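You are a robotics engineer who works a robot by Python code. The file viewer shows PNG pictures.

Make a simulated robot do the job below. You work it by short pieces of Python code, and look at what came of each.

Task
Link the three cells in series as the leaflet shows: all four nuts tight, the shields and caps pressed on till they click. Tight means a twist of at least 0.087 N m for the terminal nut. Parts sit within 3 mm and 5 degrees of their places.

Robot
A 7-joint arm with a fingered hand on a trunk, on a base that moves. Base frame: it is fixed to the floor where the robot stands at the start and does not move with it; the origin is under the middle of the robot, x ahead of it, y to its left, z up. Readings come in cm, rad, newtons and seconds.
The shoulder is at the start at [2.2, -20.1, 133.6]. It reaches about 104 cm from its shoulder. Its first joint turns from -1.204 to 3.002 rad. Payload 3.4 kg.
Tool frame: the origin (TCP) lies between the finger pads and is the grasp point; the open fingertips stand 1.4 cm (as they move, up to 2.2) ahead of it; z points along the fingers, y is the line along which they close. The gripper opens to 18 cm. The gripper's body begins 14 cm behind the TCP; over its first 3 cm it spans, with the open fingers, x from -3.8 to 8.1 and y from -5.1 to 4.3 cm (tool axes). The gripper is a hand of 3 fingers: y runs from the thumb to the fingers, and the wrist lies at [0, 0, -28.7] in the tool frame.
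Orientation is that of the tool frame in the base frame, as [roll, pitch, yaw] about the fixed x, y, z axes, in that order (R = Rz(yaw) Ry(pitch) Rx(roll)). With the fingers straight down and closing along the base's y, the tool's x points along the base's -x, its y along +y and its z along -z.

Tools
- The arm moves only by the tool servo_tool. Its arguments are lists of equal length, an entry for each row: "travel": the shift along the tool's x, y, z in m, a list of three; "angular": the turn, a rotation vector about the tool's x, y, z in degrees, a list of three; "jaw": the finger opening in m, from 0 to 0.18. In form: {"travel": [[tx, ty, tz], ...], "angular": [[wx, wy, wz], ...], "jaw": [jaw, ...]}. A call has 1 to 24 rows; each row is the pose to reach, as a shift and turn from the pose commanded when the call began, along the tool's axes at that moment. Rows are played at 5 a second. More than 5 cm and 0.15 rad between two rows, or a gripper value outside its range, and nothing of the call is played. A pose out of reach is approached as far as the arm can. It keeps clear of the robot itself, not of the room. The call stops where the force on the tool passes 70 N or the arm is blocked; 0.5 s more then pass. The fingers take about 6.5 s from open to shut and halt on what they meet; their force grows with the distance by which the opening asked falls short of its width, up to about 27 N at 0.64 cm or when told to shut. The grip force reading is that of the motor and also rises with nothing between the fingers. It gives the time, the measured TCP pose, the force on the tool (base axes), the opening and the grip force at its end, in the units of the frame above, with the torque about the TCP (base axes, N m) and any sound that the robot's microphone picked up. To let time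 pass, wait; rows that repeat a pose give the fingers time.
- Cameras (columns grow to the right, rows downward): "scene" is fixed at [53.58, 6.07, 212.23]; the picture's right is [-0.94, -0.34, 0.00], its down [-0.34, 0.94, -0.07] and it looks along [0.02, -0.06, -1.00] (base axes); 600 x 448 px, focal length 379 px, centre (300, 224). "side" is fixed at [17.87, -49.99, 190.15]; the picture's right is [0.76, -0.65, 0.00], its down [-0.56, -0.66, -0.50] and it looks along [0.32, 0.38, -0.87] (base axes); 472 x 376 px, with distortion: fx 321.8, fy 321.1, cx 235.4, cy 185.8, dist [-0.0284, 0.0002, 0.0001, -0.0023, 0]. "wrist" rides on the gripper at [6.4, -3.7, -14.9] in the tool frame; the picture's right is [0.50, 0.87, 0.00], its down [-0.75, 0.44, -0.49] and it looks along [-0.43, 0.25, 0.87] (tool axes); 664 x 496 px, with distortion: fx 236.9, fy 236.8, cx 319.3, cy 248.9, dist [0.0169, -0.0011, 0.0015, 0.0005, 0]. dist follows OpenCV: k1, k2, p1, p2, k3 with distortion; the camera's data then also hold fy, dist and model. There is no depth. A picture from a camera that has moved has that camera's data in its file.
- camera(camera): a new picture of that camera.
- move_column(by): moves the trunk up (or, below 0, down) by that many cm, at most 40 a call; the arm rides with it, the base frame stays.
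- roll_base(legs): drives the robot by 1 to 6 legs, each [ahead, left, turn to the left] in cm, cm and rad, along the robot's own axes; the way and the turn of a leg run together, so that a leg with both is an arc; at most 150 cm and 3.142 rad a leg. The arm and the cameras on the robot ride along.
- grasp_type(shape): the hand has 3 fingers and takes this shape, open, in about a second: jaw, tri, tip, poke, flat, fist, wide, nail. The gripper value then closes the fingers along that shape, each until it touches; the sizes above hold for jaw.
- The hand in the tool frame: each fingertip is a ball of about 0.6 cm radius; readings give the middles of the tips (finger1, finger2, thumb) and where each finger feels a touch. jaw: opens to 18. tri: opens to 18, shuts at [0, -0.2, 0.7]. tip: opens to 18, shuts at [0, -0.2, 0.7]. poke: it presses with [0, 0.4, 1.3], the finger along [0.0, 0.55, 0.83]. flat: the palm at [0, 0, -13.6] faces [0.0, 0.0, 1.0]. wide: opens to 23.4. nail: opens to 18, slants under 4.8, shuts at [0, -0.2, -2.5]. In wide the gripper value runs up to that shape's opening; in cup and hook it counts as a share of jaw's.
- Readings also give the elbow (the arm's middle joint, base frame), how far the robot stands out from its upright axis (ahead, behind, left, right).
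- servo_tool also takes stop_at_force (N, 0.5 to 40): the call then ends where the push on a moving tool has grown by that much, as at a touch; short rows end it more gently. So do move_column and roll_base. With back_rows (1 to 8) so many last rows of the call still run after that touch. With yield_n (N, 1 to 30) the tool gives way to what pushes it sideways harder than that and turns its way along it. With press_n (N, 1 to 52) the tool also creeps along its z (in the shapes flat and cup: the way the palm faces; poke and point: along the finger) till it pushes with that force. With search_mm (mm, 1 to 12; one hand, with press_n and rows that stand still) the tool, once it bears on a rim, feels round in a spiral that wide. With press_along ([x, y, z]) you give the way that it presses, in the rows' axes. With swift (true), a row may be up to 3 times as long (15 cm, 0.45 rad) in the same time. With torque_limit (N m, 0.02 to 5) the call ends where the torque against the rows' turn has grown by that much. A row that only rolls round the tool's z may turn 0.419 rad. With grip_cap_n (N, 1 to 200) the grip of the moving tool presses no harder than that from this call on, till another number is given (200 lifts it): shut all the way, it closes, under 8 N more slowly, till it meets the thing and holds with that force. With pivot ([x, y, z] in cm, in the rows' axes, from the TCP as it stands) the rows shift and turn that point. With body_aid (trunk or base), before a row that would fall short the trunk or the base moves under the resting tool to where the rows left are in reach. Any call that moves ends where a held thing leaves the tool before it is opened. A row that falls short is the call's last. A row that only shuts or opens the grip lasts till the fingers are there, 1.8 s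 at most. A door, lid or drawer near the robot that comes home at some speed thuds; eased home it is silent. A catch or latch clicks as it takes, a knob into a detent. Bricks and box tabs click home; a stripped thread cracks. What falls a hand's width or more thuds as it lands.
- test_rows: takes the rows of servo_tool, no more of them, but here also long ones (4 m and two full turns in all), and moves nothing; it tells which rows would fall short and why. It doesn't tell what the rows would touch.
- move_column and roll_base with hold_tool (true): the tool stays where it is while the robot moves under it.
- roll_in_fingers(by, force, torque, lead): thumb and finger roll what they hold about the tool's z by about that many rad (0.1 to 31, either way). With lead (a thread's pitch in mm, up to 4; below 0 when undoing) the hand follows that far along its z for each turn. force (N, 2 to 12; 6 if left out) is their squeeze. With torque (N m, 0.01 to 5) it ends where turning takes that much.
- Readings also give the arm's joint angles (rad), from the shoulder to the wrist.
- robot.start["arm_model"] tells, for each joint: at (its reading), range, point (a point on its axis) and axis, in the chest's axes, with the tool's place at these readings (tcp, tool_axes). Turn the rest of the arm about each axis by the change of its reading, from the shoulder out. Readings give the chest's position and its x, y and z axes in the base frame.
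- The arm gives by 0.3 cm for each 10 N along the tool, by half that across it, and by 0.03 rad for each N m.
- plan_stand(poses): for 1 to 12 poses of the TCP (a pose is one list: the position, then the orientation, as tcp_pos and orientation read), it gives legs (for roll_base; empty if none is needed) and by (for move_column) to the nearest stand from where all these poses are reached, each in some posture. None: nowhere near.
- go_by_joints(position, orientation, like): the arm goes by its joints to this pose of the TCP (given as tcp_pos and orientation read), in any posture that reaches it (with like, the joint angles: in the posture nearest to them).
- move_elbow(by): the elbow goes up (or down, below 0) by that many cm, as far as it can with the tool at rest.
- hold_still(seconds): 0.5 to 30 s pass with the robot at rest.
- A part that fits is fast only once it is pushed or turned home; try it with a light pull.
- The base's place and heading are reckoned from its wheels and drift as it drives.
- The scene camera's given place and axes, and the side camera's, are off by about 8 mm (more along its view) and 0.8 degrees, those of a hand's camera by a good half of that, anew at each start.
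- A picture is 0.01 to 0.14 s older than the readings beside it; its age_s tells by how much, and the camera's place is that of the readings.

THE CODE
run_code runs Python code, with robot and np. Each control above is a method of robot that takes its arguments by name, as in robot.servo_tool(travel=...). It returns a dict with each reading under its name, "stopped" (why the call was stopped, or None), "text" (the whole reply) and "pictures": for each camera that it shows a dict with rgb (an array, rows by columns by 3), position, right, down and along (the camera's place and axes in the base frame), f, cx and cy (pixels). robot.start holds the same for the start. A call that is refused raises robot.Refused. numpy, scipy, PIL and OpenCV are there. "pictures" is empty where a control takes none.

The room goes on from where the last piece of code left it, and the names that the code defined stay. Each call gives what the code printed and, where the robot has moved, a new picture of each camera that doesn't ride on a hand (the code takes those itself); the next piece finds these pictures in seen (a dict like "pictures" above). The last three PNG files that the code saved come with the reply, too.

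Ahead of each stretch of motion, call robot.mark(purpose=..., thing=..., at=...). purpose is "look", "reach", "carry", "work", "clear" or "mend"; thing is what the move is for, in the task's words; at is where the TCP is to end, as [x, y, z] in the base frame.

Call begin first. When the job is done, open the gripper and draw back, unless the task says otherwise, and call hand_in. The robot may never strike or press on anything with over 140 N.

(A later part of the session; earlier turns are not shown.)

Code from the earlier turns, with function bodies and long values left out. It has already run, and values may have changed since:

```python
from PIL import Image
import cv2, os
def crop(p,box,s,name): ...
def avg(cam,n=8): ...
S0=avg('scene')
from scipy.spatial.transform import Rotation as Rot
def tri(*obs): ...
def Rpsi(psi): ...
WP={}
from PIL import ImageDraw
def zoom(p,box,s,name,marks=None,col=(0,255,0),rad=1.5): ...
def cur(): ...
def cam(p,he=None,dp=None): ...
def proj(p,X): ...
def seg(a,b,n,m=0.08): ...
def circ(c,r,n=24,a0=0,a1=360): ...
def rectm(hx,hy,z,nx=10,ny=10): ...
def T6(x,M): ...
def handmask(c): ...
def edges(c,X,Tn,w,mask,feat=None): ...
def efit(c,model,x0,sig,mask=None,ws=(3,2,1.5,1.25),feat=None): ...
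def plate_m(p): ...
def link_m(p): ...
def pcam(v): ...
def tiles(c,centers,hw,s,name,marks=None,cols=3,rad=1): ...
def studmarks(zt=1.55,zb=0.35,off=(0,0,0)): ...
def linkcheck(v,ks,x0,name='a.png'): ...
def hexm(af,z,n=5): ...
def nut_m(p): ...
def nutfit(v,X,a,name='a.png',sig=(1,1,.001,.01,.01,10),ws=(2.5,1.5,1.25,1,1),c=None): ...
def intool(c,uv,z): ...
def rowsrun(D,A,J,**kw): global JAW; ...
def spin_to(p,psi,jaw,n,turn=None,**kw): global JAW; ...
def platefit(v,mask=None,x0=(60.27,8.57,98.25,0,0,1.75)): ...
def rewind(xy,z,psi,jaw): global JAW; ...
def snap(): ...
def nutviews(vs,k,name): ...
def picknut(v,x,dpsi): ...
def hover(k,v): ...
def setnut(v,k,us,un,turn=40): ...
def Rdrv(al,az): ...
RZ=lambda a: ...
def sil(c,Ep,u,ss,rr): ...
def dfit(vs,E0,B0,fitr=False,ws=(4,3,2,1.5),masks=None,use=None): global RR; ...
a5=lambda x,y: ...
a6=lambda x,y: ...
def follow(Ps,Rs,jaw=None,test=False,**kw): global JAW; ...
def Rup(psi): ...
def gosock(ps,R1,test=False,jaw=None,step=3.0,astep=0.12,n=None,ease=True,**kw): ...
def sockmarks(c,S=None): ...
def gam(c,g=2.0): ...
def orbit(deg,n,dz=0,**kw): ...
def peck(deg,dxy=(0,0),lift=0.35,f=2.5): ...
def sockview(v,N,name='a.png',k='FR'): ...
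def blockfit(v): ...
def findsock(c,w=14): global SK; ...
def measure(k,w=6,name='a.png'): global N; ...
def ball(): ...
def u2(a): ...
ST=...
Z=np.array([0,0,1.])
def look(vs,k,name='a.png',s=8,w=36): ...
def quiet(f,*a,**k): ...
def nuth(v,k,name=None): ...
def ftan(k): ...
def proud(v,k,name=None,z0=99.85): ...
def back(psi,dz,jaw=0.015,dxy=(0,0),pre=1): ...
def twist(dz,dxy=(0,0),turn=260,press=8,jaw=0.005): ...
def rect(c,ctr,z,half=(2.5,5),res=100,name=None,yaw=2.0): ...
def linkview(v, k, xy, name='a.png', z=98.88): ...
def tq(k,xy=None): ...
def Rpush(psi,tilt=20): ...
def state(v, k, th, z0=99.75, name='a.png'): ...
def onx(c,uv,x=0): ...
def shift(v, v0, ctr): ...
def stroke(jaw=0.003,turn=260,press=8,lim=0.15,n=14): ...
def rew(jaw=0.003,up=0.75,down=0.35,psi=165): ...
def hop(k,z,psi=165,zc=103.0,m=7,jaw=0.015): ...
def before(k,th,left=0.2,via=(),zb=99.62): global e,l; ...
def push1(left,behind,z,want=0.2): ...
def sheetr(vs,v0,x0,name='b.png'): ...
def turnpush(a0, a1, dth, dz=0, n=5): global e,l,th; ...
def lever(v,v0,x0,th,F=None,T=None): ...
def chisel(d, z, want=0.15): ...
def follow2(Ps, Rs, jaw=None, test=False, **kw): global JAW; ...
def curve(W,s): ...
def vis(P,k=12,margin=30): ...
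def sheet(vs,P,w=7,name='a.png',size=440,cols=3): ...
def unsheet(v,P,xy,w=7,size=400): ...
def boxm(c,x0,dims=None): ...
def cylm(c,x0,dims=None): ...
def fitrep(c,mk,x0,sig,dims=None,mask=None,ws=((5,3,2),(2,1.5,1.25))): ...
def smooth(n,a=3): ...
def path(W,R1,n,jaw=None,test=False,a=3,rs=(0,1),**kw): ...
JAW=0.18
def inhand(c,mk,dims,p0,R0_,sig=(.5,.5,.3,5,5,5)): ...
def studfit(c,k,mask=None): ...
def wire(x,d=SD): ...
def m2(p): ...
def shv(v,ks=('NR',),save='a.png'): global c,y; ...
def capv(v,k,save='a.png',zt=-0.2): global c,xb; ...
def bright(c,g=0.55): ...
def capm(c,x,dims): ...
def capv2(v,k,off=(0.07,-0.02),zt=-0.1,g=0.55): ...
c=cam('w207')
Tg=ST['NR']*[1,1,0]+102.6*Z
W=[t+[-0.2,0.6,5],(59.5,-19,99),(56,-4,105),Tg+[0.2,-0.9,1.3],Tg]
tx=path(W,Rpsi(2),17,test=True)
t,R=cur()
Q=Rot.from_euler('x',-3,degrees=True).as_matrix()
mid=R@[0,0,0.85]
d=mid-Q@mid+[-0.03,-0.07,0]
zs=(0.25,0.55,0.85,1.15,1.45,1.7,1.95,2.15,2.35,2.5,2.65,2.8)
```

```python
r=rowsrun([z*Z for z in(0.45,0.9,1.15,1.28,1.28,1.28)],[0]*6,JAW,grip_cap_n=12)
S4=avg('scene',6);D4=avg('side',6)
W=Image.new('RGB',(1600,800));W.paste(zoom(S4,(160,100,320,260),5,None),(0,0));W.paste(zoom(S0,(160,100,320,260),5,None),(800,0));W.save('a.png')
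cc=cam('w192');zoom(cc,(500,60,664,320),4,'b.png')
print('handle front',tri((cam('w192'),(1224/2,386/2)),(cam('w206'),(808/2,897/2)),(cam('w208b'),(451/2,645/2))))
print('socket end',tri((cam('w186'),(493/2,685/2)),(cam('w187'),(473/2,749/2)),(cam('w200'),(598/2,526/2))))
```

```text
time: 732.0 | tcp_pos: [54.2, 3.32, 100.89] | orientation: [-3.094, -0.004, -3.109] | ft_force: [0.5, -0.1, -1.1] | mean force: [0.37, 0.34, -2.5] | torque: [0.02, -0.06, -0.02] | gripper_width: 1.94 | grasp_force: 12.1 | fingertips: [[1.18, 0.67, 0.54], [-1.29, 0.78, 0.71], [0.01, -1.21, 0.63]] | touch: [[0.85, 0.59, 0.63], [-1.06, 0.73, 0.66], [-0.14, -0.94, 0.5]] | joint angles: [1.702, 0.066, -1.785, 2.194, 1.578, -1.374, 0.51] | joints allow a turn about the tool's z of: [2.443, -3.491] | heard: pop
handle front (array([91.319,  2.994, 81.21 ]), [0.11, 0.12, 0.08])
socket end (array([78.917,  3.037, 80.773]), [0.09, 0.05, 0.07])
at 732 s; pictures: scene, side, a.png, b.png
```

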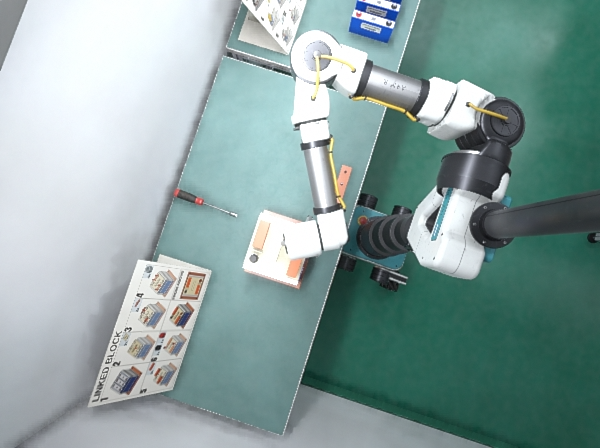

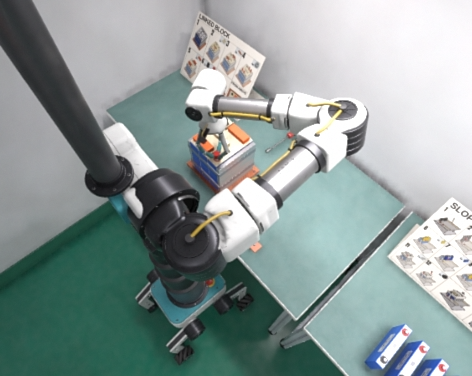

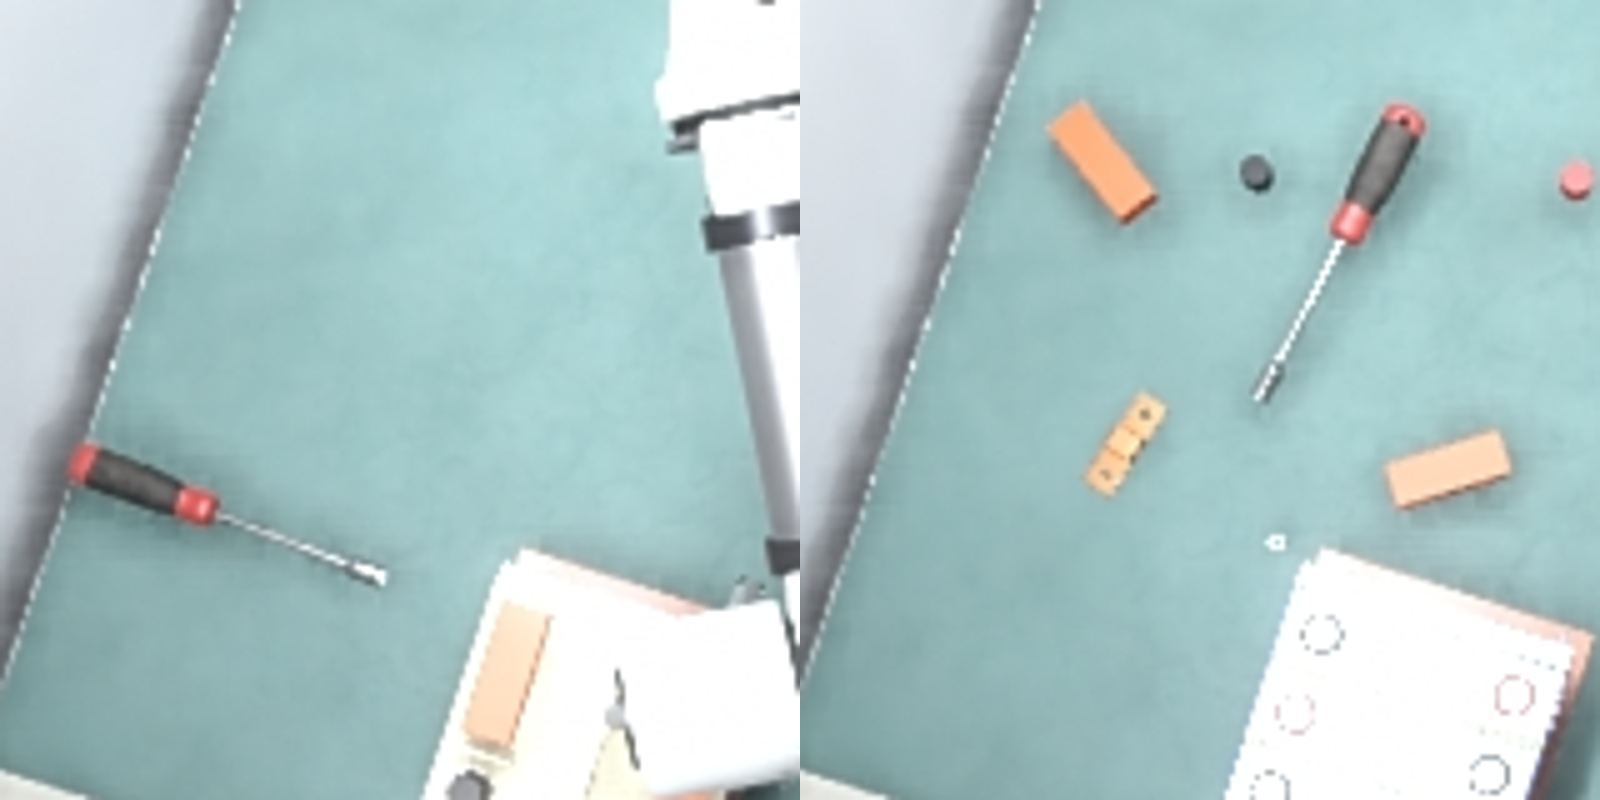

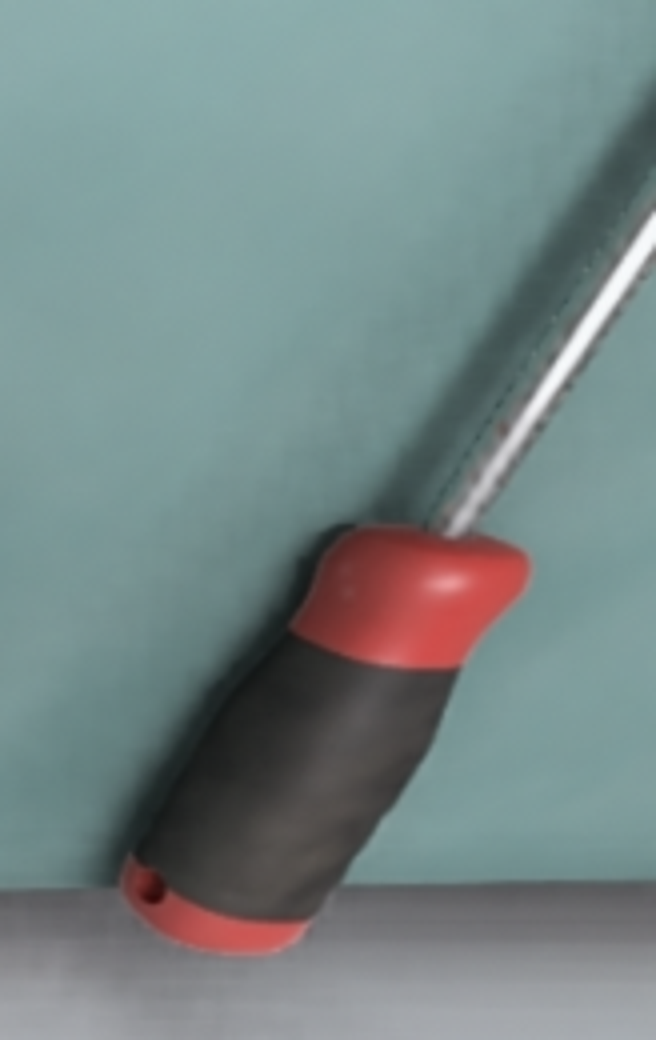

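```python
robot.mark(purpose="mend",thing="red cap",at=[54.15,3.3,100.3])
r=rowsrun([z*Z for z in(0.5,1.2,1.6)],[0]*3,JAW)
print(capv2('w210','NR',off=(0.07,0.02),zt=-0.35,g=0.8))
```

```text
time: 733.2 | tcp_pos: [54.11, 3.22, 102.46] | orientation: [-3.092, -0.004, -3.109] | ft_force: [0.7, 0.5, 0.3] | torque: [-0.01, 0.01, 0.05] | gripper_width: 1.94 | grasp_force: 11.3 | fingertips: [[1.18, 0.67, 0.54], [-1.29, 0.78, 0.71], [0.01, -1.21, 0.63]] | touch: [[0.79, 0.56, 0.62], [-1.01, 0.71, 0.59], [-0.13, -0.87, 0.57]] | joint angles: [1.723, 0.072, -1.751, 2.197, 1.616, -1.391, 0.504] | joints allow a turn about the tool's z of: [2.443, -3.491]
w210 [ 54.07   3.38 102.85  -1.38  -1.35  -0.  ] tool [-0.02  0.13 -0.38] bottom-stud [-0.06 -0.01  2.5 ] top-stud [-0.11  0.04  4.58] [-0.03  0.  ] 28
[-0.058 -0.013  2.501]
at 733 s; pictures: scene, side, a.png
```

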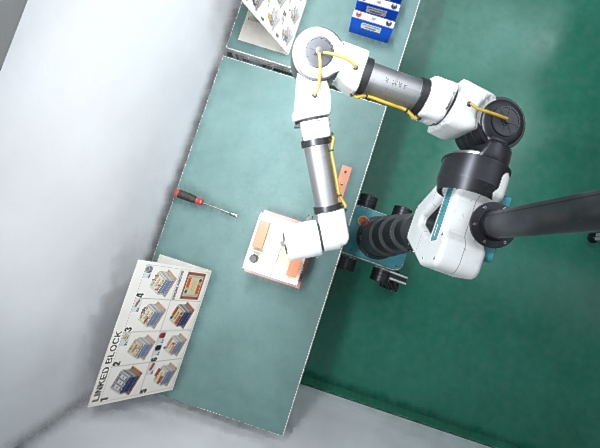

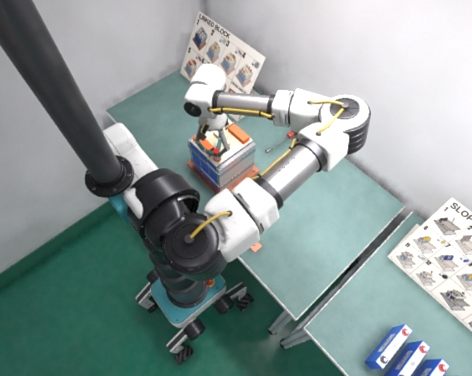

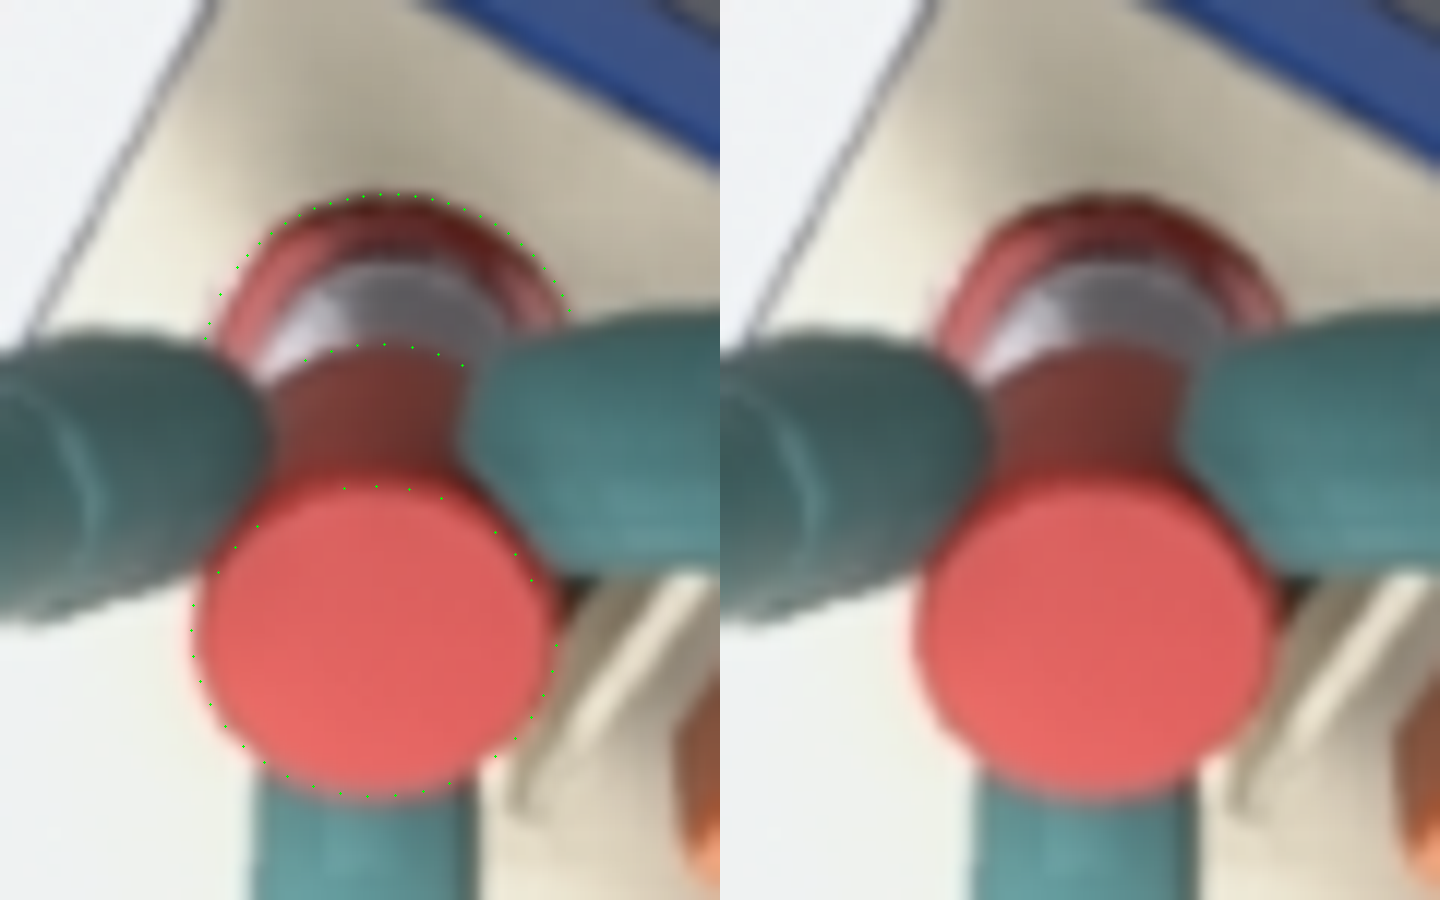

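```python
zs=(0.4,0.8,1.2,1.5,1.8,2.0,2.2,2.35,2.5,2.65)
r=rowsrun([-z*Z for z in zs],[0]*len(zs),JAW,stop_at_force=4)
if r['stopped'] and r['tcp_pos'][2]<100.65:
    r=rowsrun([-z*Z for z in(0.1,0.3,0.5,0.7,0.85,0.95,0.95,0.95)],[0]*8,JAW,grip_cap_n=20)
print(capv2('w211','NR',off=(0.07,0.02),zt=-0.45,g=0.8))
```

```text
time: 735.4 | tcp_pos: [54.25, 3.18, 100.63] | orientation: [-3.094, -0.004, -3.109] | ft_force: [0.9, 0.2, 1.2] | torque: [0.01, -0.05, -0.02] | gripper_width: 2.01 | grasp_force: 12.4 | fingertips: [[1.05, 0.68, 0.57], [-1.29, 0.78, 0.71], [-0.02, -1.31, 0.58]] | touch: [[0.81, 0.56, 0.49], [-0.99, 0.63, 0.61], [-0.08, -0.85, 0.52]] | joint angles: [1.691, 0.068, -1.791, 2.192, 1.567, -1.374, 0.508] | joints allow a turn about the tool's z of: [2.443, -3.491] | stopped in row 9: the force on the tool changed by as much as was asked; the commanded pose now lies on the row's line, as far along as the tool got
time: 737.6 | tcp_pos: [54.12, 3.31, 100.18] | orientation: [-3.099, 0.002, -3.107] | ft_force: [0.9, -1.7, 17.0] | mean force: [0.56, -2.06, 16.39] | torque: [0.02, -0.06, 0.0] | gripper_width: 2.05 | grasp_force: 20.0 | fingertips: [[1.13, 0.68, 0.54], [-1.29, 0.8, 0.56], [-0.07, -1.19, 0.57]] | touch: [[0.8, 0.54, 0.52], [-1.06, 0.64, 0.62], [-0.17, -0.93, 0.54]] | joint angles: [1.684, 0.063, -1.796, 2.187, 1.555, -1.372, 0.511] | joints allow a turn about the tool's z of: [2.443, -3.491] | heard: snap
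w211 [ 54.11   3.34 100.93  -0.63   2.65  -0.  ] tool [-0.    0.02 -0.7 ] bottom-stud [-0.17 -0.    0.58] top-stud [-0.08  0.02  2.66] [-0.02 -0.02] 17
[-0.175 -0.     0.581]
at 738 s; pictures: scene, side, a.png
```

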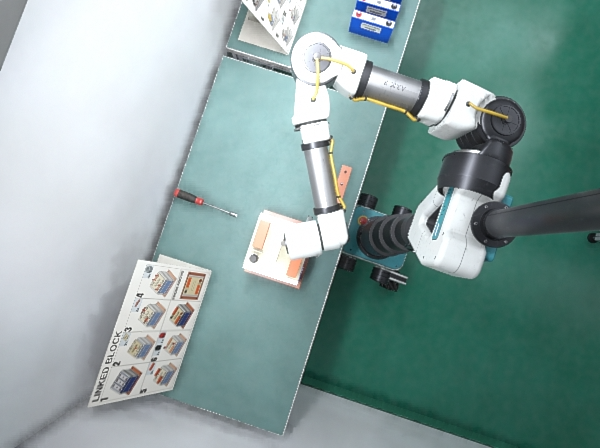

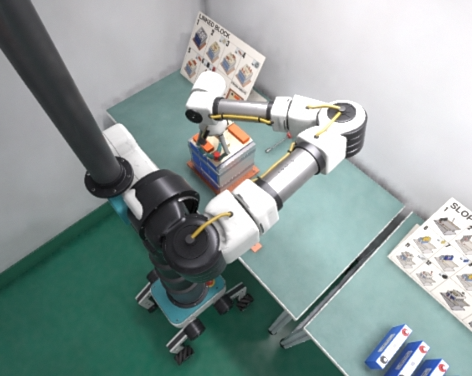

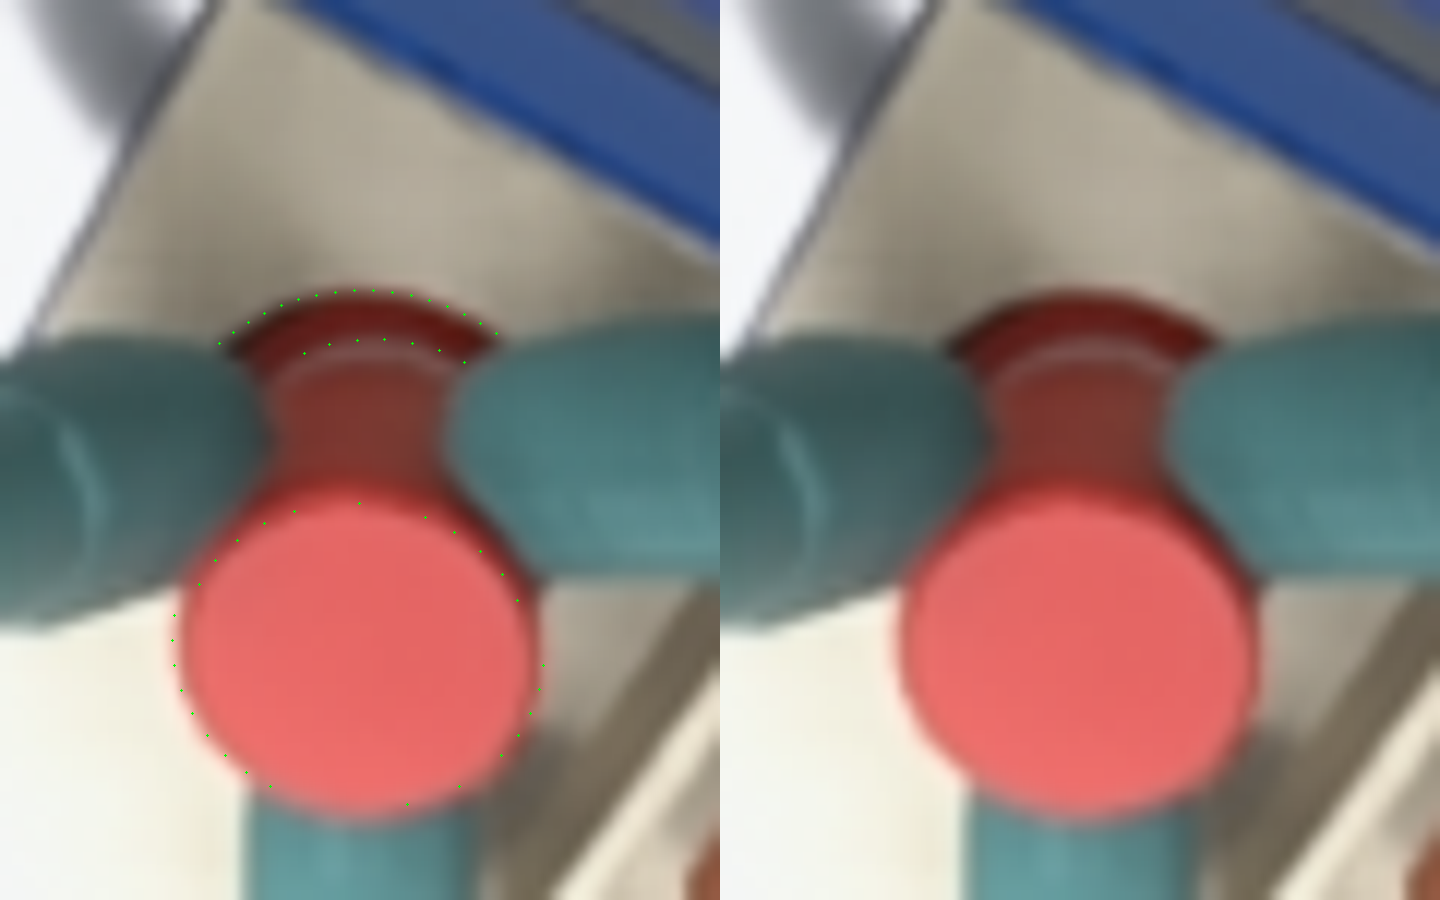

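```python
robot.mark(purpose="work",thing="red cap",at=[54.15,3.3,100.4])
r=rowsrun([(0,-0.03,z) for z in(0.3,0.6,0.8,0.8,0.8,0.8)],[0]*6,JAW,grip_cap_n=12)
fz=r['mean force'][2]
if fz>-2 and 'pop' not in r['text']:
    dz=min(0.25,(fz+3)/22);r=rowsrun([dz*Z]*4,[0]*4,JAW)
```

```text
time: 739.0 | tcp_pos: [54.11, 3.3, 100.4] | orientation: [-3.093, -0.002, -3.108] | ft_force: [0.6, 0.7, 1.2] | mean force: [0.91, 0.64, 1.49] | torque: [0.06, -0.05, 0.04] | gripper_width: 2.04 | grasp_force: 12.4 | fingertips: [[1.12, 0.69, 0.58], [-1.29, 0.8, 0.56], [-0.03, -1.26, 0.58]] | touch: [[0.82, 0.64, 0.44], [-1.03, 0.6, 0.65], [0.0, -0.89, 0.49]] | joint angles: [1.688, 0.066, -1.792, 2.192, 1.562, -1.374, 0.51] | joints allow a turn about the tool's z of: [2.443, -3.491]
time: 739.9 | tcp_pos: [54.12, 3.27, 100.44] | orientation: [-3.093, -0.002, -3.108] | ft_force: [0.7, 1.7, -3.9] | mean force: [0.81, 1.19, -2.42] | torque: [0.05, -0.02, 0.0] | gripper_width: 1.98 | grasp_force: 12.2 | fingertips: [[1.16, 0.74, 0.61], [-1.26, 0.82, 0.73], [-0.03, -1.26, 0.58]] | touch: [[0.74, 0.66, 0.51], [-1.04, 0.74, 0.57], [0.0, -0.86, 0.47]] | joint angles: [1.689, 0.066, -1.791, 2.194, 1.564, -1.375, 0.51] | joints allow a turn about the tool's z of: [2.443, -3.491]
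at 740 s; pictures: scene, side
```

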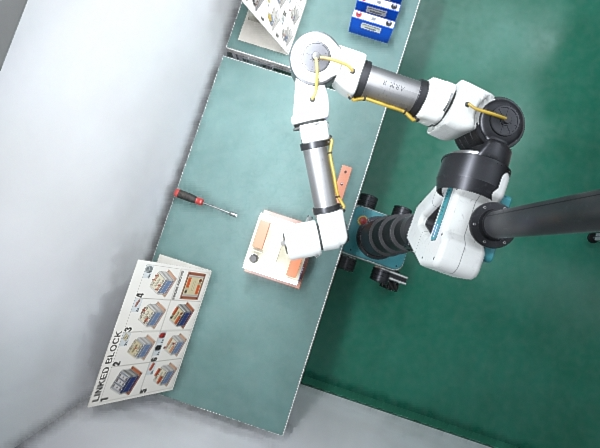

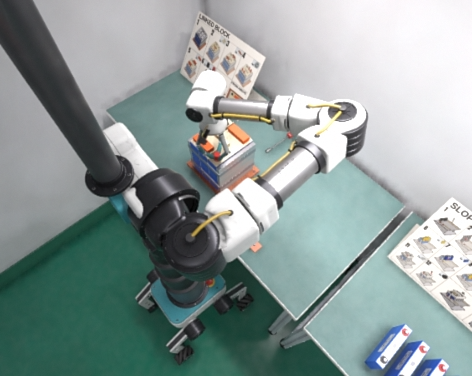

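```python
def vnum(v): 
    import re;m=re.match(r'w(\d+)',v);return int(m.group(1)) if m else -1
o=[a for a in vis((76.3,-25,81.5),80) if 0<=vnum(a[1])<=58][:12]
for a in o: print(a)
sheet([a[1] for a in o],(76.5,-24,81.5),w=13,cols=4,size=450,name='a.png')
o2=[a for a in vis((93,3,81.5),200) if vnum(a[1])>=70][:12]
for a in o2: print(a)
sheet([a[1] for a in o2],(92,3,81.5),w=13,cols=4,size=450,name='b.png')
```

```text
(np.float64(21.1), 'w58', array([330., 205.]), array([-0.42, -0.74,  0.52]))
(np.float64(21.5), 'w57', array([324., 207.]), array([-0.41, -0.73,  0.55]))
(np.float64(27.8), 'w35', array([ 60., 123.]), array([-0.39,  0.58,  0.72]))
(np.float64(28.0), 'w44', array([81., 57.]), array([-0.35,  0.51,  0.78]))
(np.float64(28.3), 'w32', array([283., 466.]), array([-0.9 , -0.3 ,  0.31]))
(np.float64(28.3), 'w56', array([313., 194.]), array([-0.35, -0.75,  0.56]))
(np.float64(28.4), 'w31', array([283., 465.]), array([-0.9 , -0.3 ,  0.31]))
(np.float64(28.5), 'w20', array([ 46., 104.]), array([-0.35,  0.57,  0.74]))
(np.float64(28.6), 'w21', array([ 44., 102.]), array([-0.35,  0.57,  0.74]))
(np.float64(29.2), 'w19', array([ 53., 102.]), array([-0.35,  0.56,  0.75]))
(np.float64(29.2), 'w30', array([285., 454.]), array([-0.89, -0.3 ,  0.34]))
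(np.float64(29.4), 'w34', array([ 73., 122.]), array([-0.38,  0.55,  0.74]))
(np.float64(20.2), 'w192', array([604., 213.]), array([-0.31, -0.72,  0.62]))
(np.float64(28.0), 'w90', array([517.,  67.]), array([-0.53,  0.18,  0.83]))
(np.float64(29.1), 'w187', array([134., 410.]), array([-0.79, -0.49,  0.38]))
(np.float64(30.2), 'w99', array([526., 124.]), array([-0.57,  0.2 ,  0.79]))
(np.float64(32.5), 'w186', array([154., 375.]), array([-0.76, -0.46,  0.46]))
(np.float64(32.8), 'w86', array([124., 157.]), array([-0.6 , -0.16,  0.78]))
(np.float64(33.8), 'w103', array([505., 175.]), array([-0.59,  0.2 ,  0.78]))
(np.float64(34.9), 'w88', array([499., 196.]), array([-0.6 ,  0.2 ,  0.77]))
(np.float64(35.2), 'w102', array([496., 201.]), array([-0.61,  0.2 ,  0.77]))
(np.float64(35.4), 'w97', array([495., 196.]), array([-0.6 ,  0.2 ,  0.77]))
(np.float64(35.5), 'w96', array([495., 198.]), array([-0.6 ,  0.2 ,  0.77]))
(np.float64(36.3), 'w101', array([488., 212.]), array([-0.62,  0.19,  0.76]))
at 740 s; pictures: a.png, b.png
```

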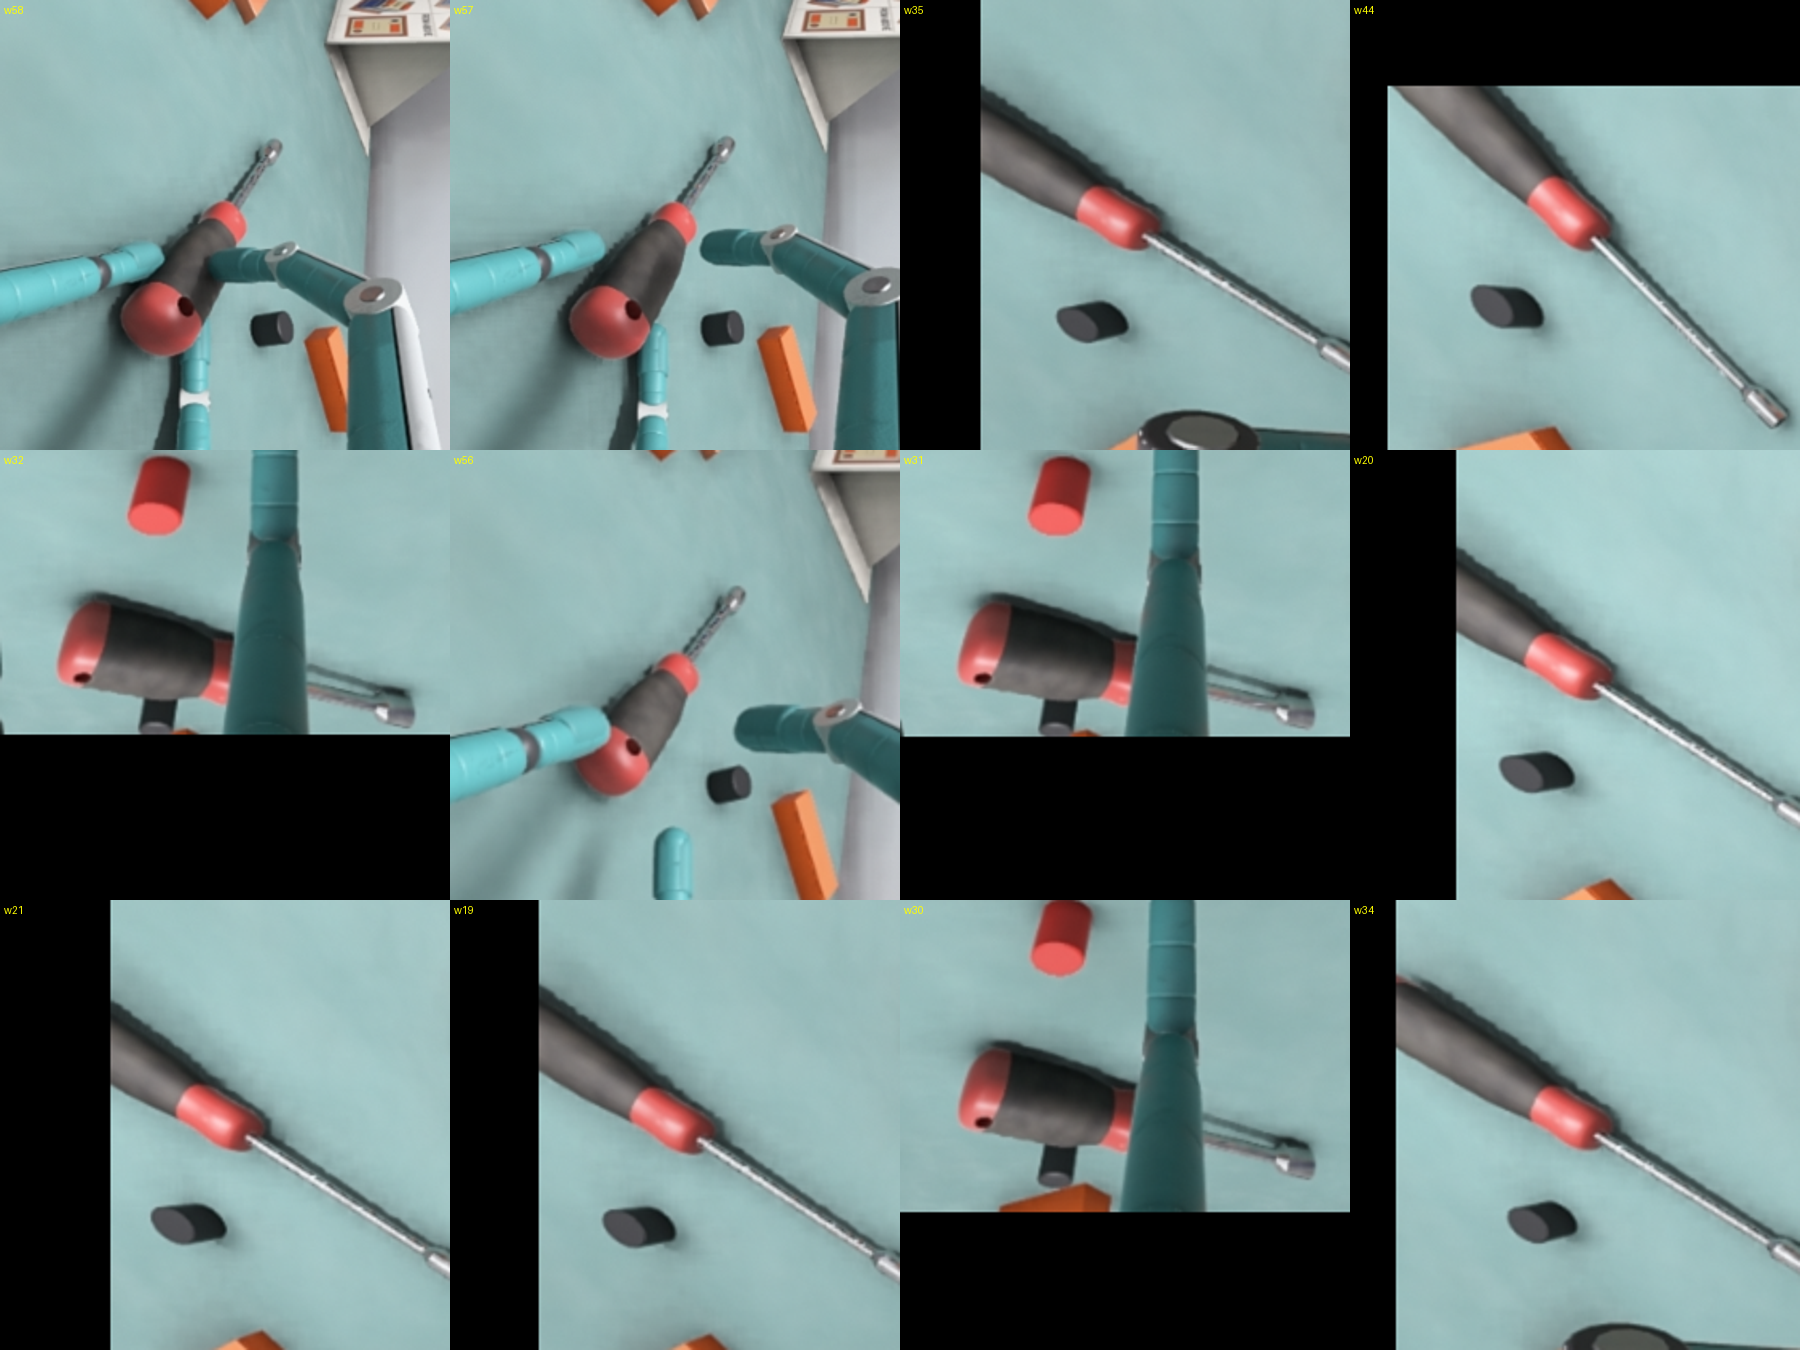

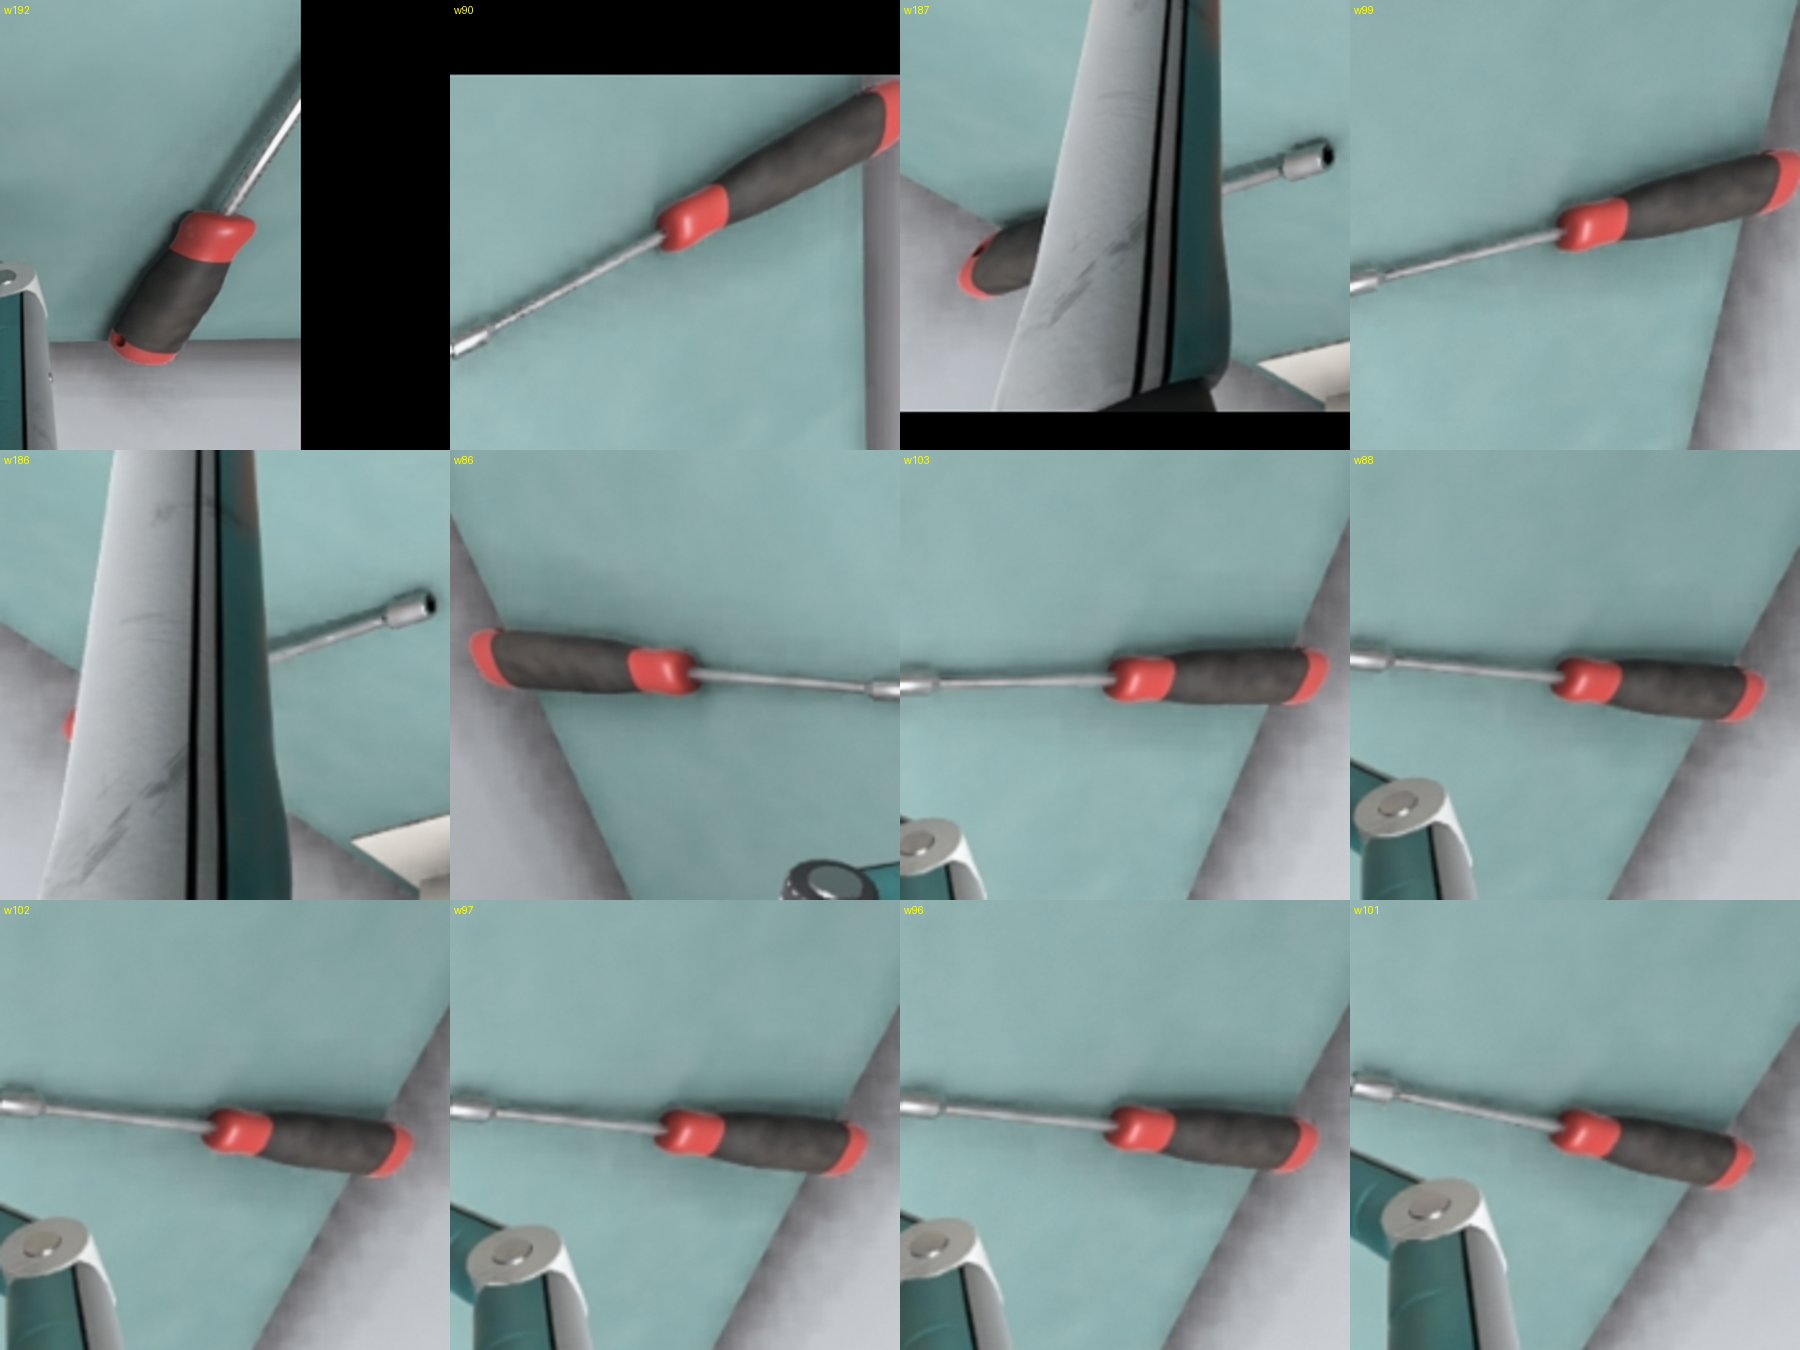

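```python
print('hole now',tri((cam('w192'),(500+151/4,60+887/4)),(cam('w193'),(1198/2,606/2)),(cam('w206'),(726/2,931/2)),(cam('w187'),unsheet('w187',(92,3,81.5),(982,250),13,450))))
P0=(76.5,-24,81.5)
print('hole then',tri(*[(cam(v),unsheet(v,P0,p,13,450)) for v,p in(('w57',(633,309)),('w56',(633,746)),('w31',(982,679)),('w30',(983,1122)))]))
print('front then',tri(*[(cam(v),unsheet(v,P0,p,13,450)) for v,p in(('w35',(1146,237)),('w44',(1593,239)))],(S0,(160+(1342-800)/5,100+240/5))))
P1=(92,3,81.5)
print('front now',tri(*[(cam(v),unsheet(v,P1,p,13,450)) for v,p in(('w90',(664,238)),('w86',(692,673)),('w103',(1115,680)),('w192',(228,214)))]))
for v in WP:
    if 55<=vnum(v)<=70: print(v,cam(v)['T'].round(1),cam(v)['RT'][:,2].round(2))
def strip(v,A,B,half=2.6,res=45,g=0.6):
    # picture in the plane through the axis A-B that faces the camera
    c=cam(v) if isinstance(v,str) else v;A=np.array(A,float);B=np.array(B,float);a=(B-A)/np.linalg.norm(B-A);w=c['position']-A;w-=a*(w@a);w/=np.linalg.norm(w);n=np.cross(a,w)
    s,t=np.meshgrid(np.arange(-1,np.linalg.norm(B-A)+2,1/res),np.arange(-half,half,1/res));u=proj(c,A+s.reshape(-1,1)*a+t.reshape(-1,1)*n).reshape(*s.shape,2).astype(np.float32)-0.5
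    im=cv2.remap(c['rgb'],u[...,0],u[...,1],cv2.INTER_CUBIC).astype(float);im=Image.fromarray(np.clip((im-25)*2.4,0,255).astype(np.uint8))
    side=np.cross(Z,a);ImageDraw.Draw(im).text((4,4),'%s from %.0f deg left of up'%(v if isinstance(v,str) else '',np.degrees(np.arctan2(w@side,w[2]))),fill=(0,0,255));return im
def grid(ims,cols,name):
    w,h=max(i.width for i in ims),max(i.height for i in ims);W=Image.new('RGB',(w*cols,h*((len(ims)+cols-1)//cols)))
    for k,i in enumerate(ims): W.paste(i,(k%cols*w,k//cols*h))
    W.save(name)
A0,B0=(75.2,-33.5,81.8),(76.65,-22.9,81.3);A1,B1=(102,2.97,81.7),(91.3,3.0,81.25)
grid([strip(v,A0,B0) for v in('w31','w30','w33','w48','w55','w56','w57','w34','w24')]+[strip(v,A1,B1) for v in('w192','w193','w90','w99','w86','w103')],3,'a.png')
```

```text
hole now (array([100.584,   1.242,  81.604]), [0.04, 0.15, 0.28, 0.14])
hole then (array([ 75.125, -32.038,  83.088]), [0.05, 0.05, 0.03, 0.07])
front then (array([ 76.309, -23.162,  81.452]), [0.27, 0.18, 0.45])
front now (array([91.322,  2.766, 81.417]), [0.07, 0.18, 0.14, 0.03])
w55 [ 69.7 -25.2  98.1] [-0.04  0.62 -0.78]
w56 [ 74.6 -36.   87.4] [ 0.13  0.89 -0.43]
w57 [ 75.7 -30.2  82.9] [ 0.12  0.89 -0.44]
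w58 [ 75.7 -30.2  82.3] [ 0.12  0.89 -0.44]
w59 [ 75.6 -30.2  86.3] [ 0.12  0.89 -0.44]
w60 [ 77.3 -18.1  99.5] [ 0.04  0.34 -0.94]
w61 [ 65.8   3.1 121.9] [ 0.17  0.15 -0.97]
w62 [ 65.8   3.4 120.4] [ 0.2   0.15 -0.97]
w63 [ 65.9   3.5 119.8] [ 0.2   0.15 -0.97]
w64 [ 65.9   4.2 119.7] [ 0.22 -0.1  -0.97]
w65 [ 65.8   3.7 119.8] [ 0.23  0.1  -0.97]
w66 [ 65.9   4.1 119.8] [ 0.23 -0.07 -0.97]
w67 [ 66.1   4.  120. ] [-0.01 -0.   -1.  ]
w68 [ 66.    3.8 120.4] [-0.01  0.   -1.  ]
w69 [ 66.6   3.9 120. ] [ 0. -0. -1.]
w70 [ 66.1   3.9 120. ] [ 0. -0. -1.]
at 740 s; pictures: a.png
```

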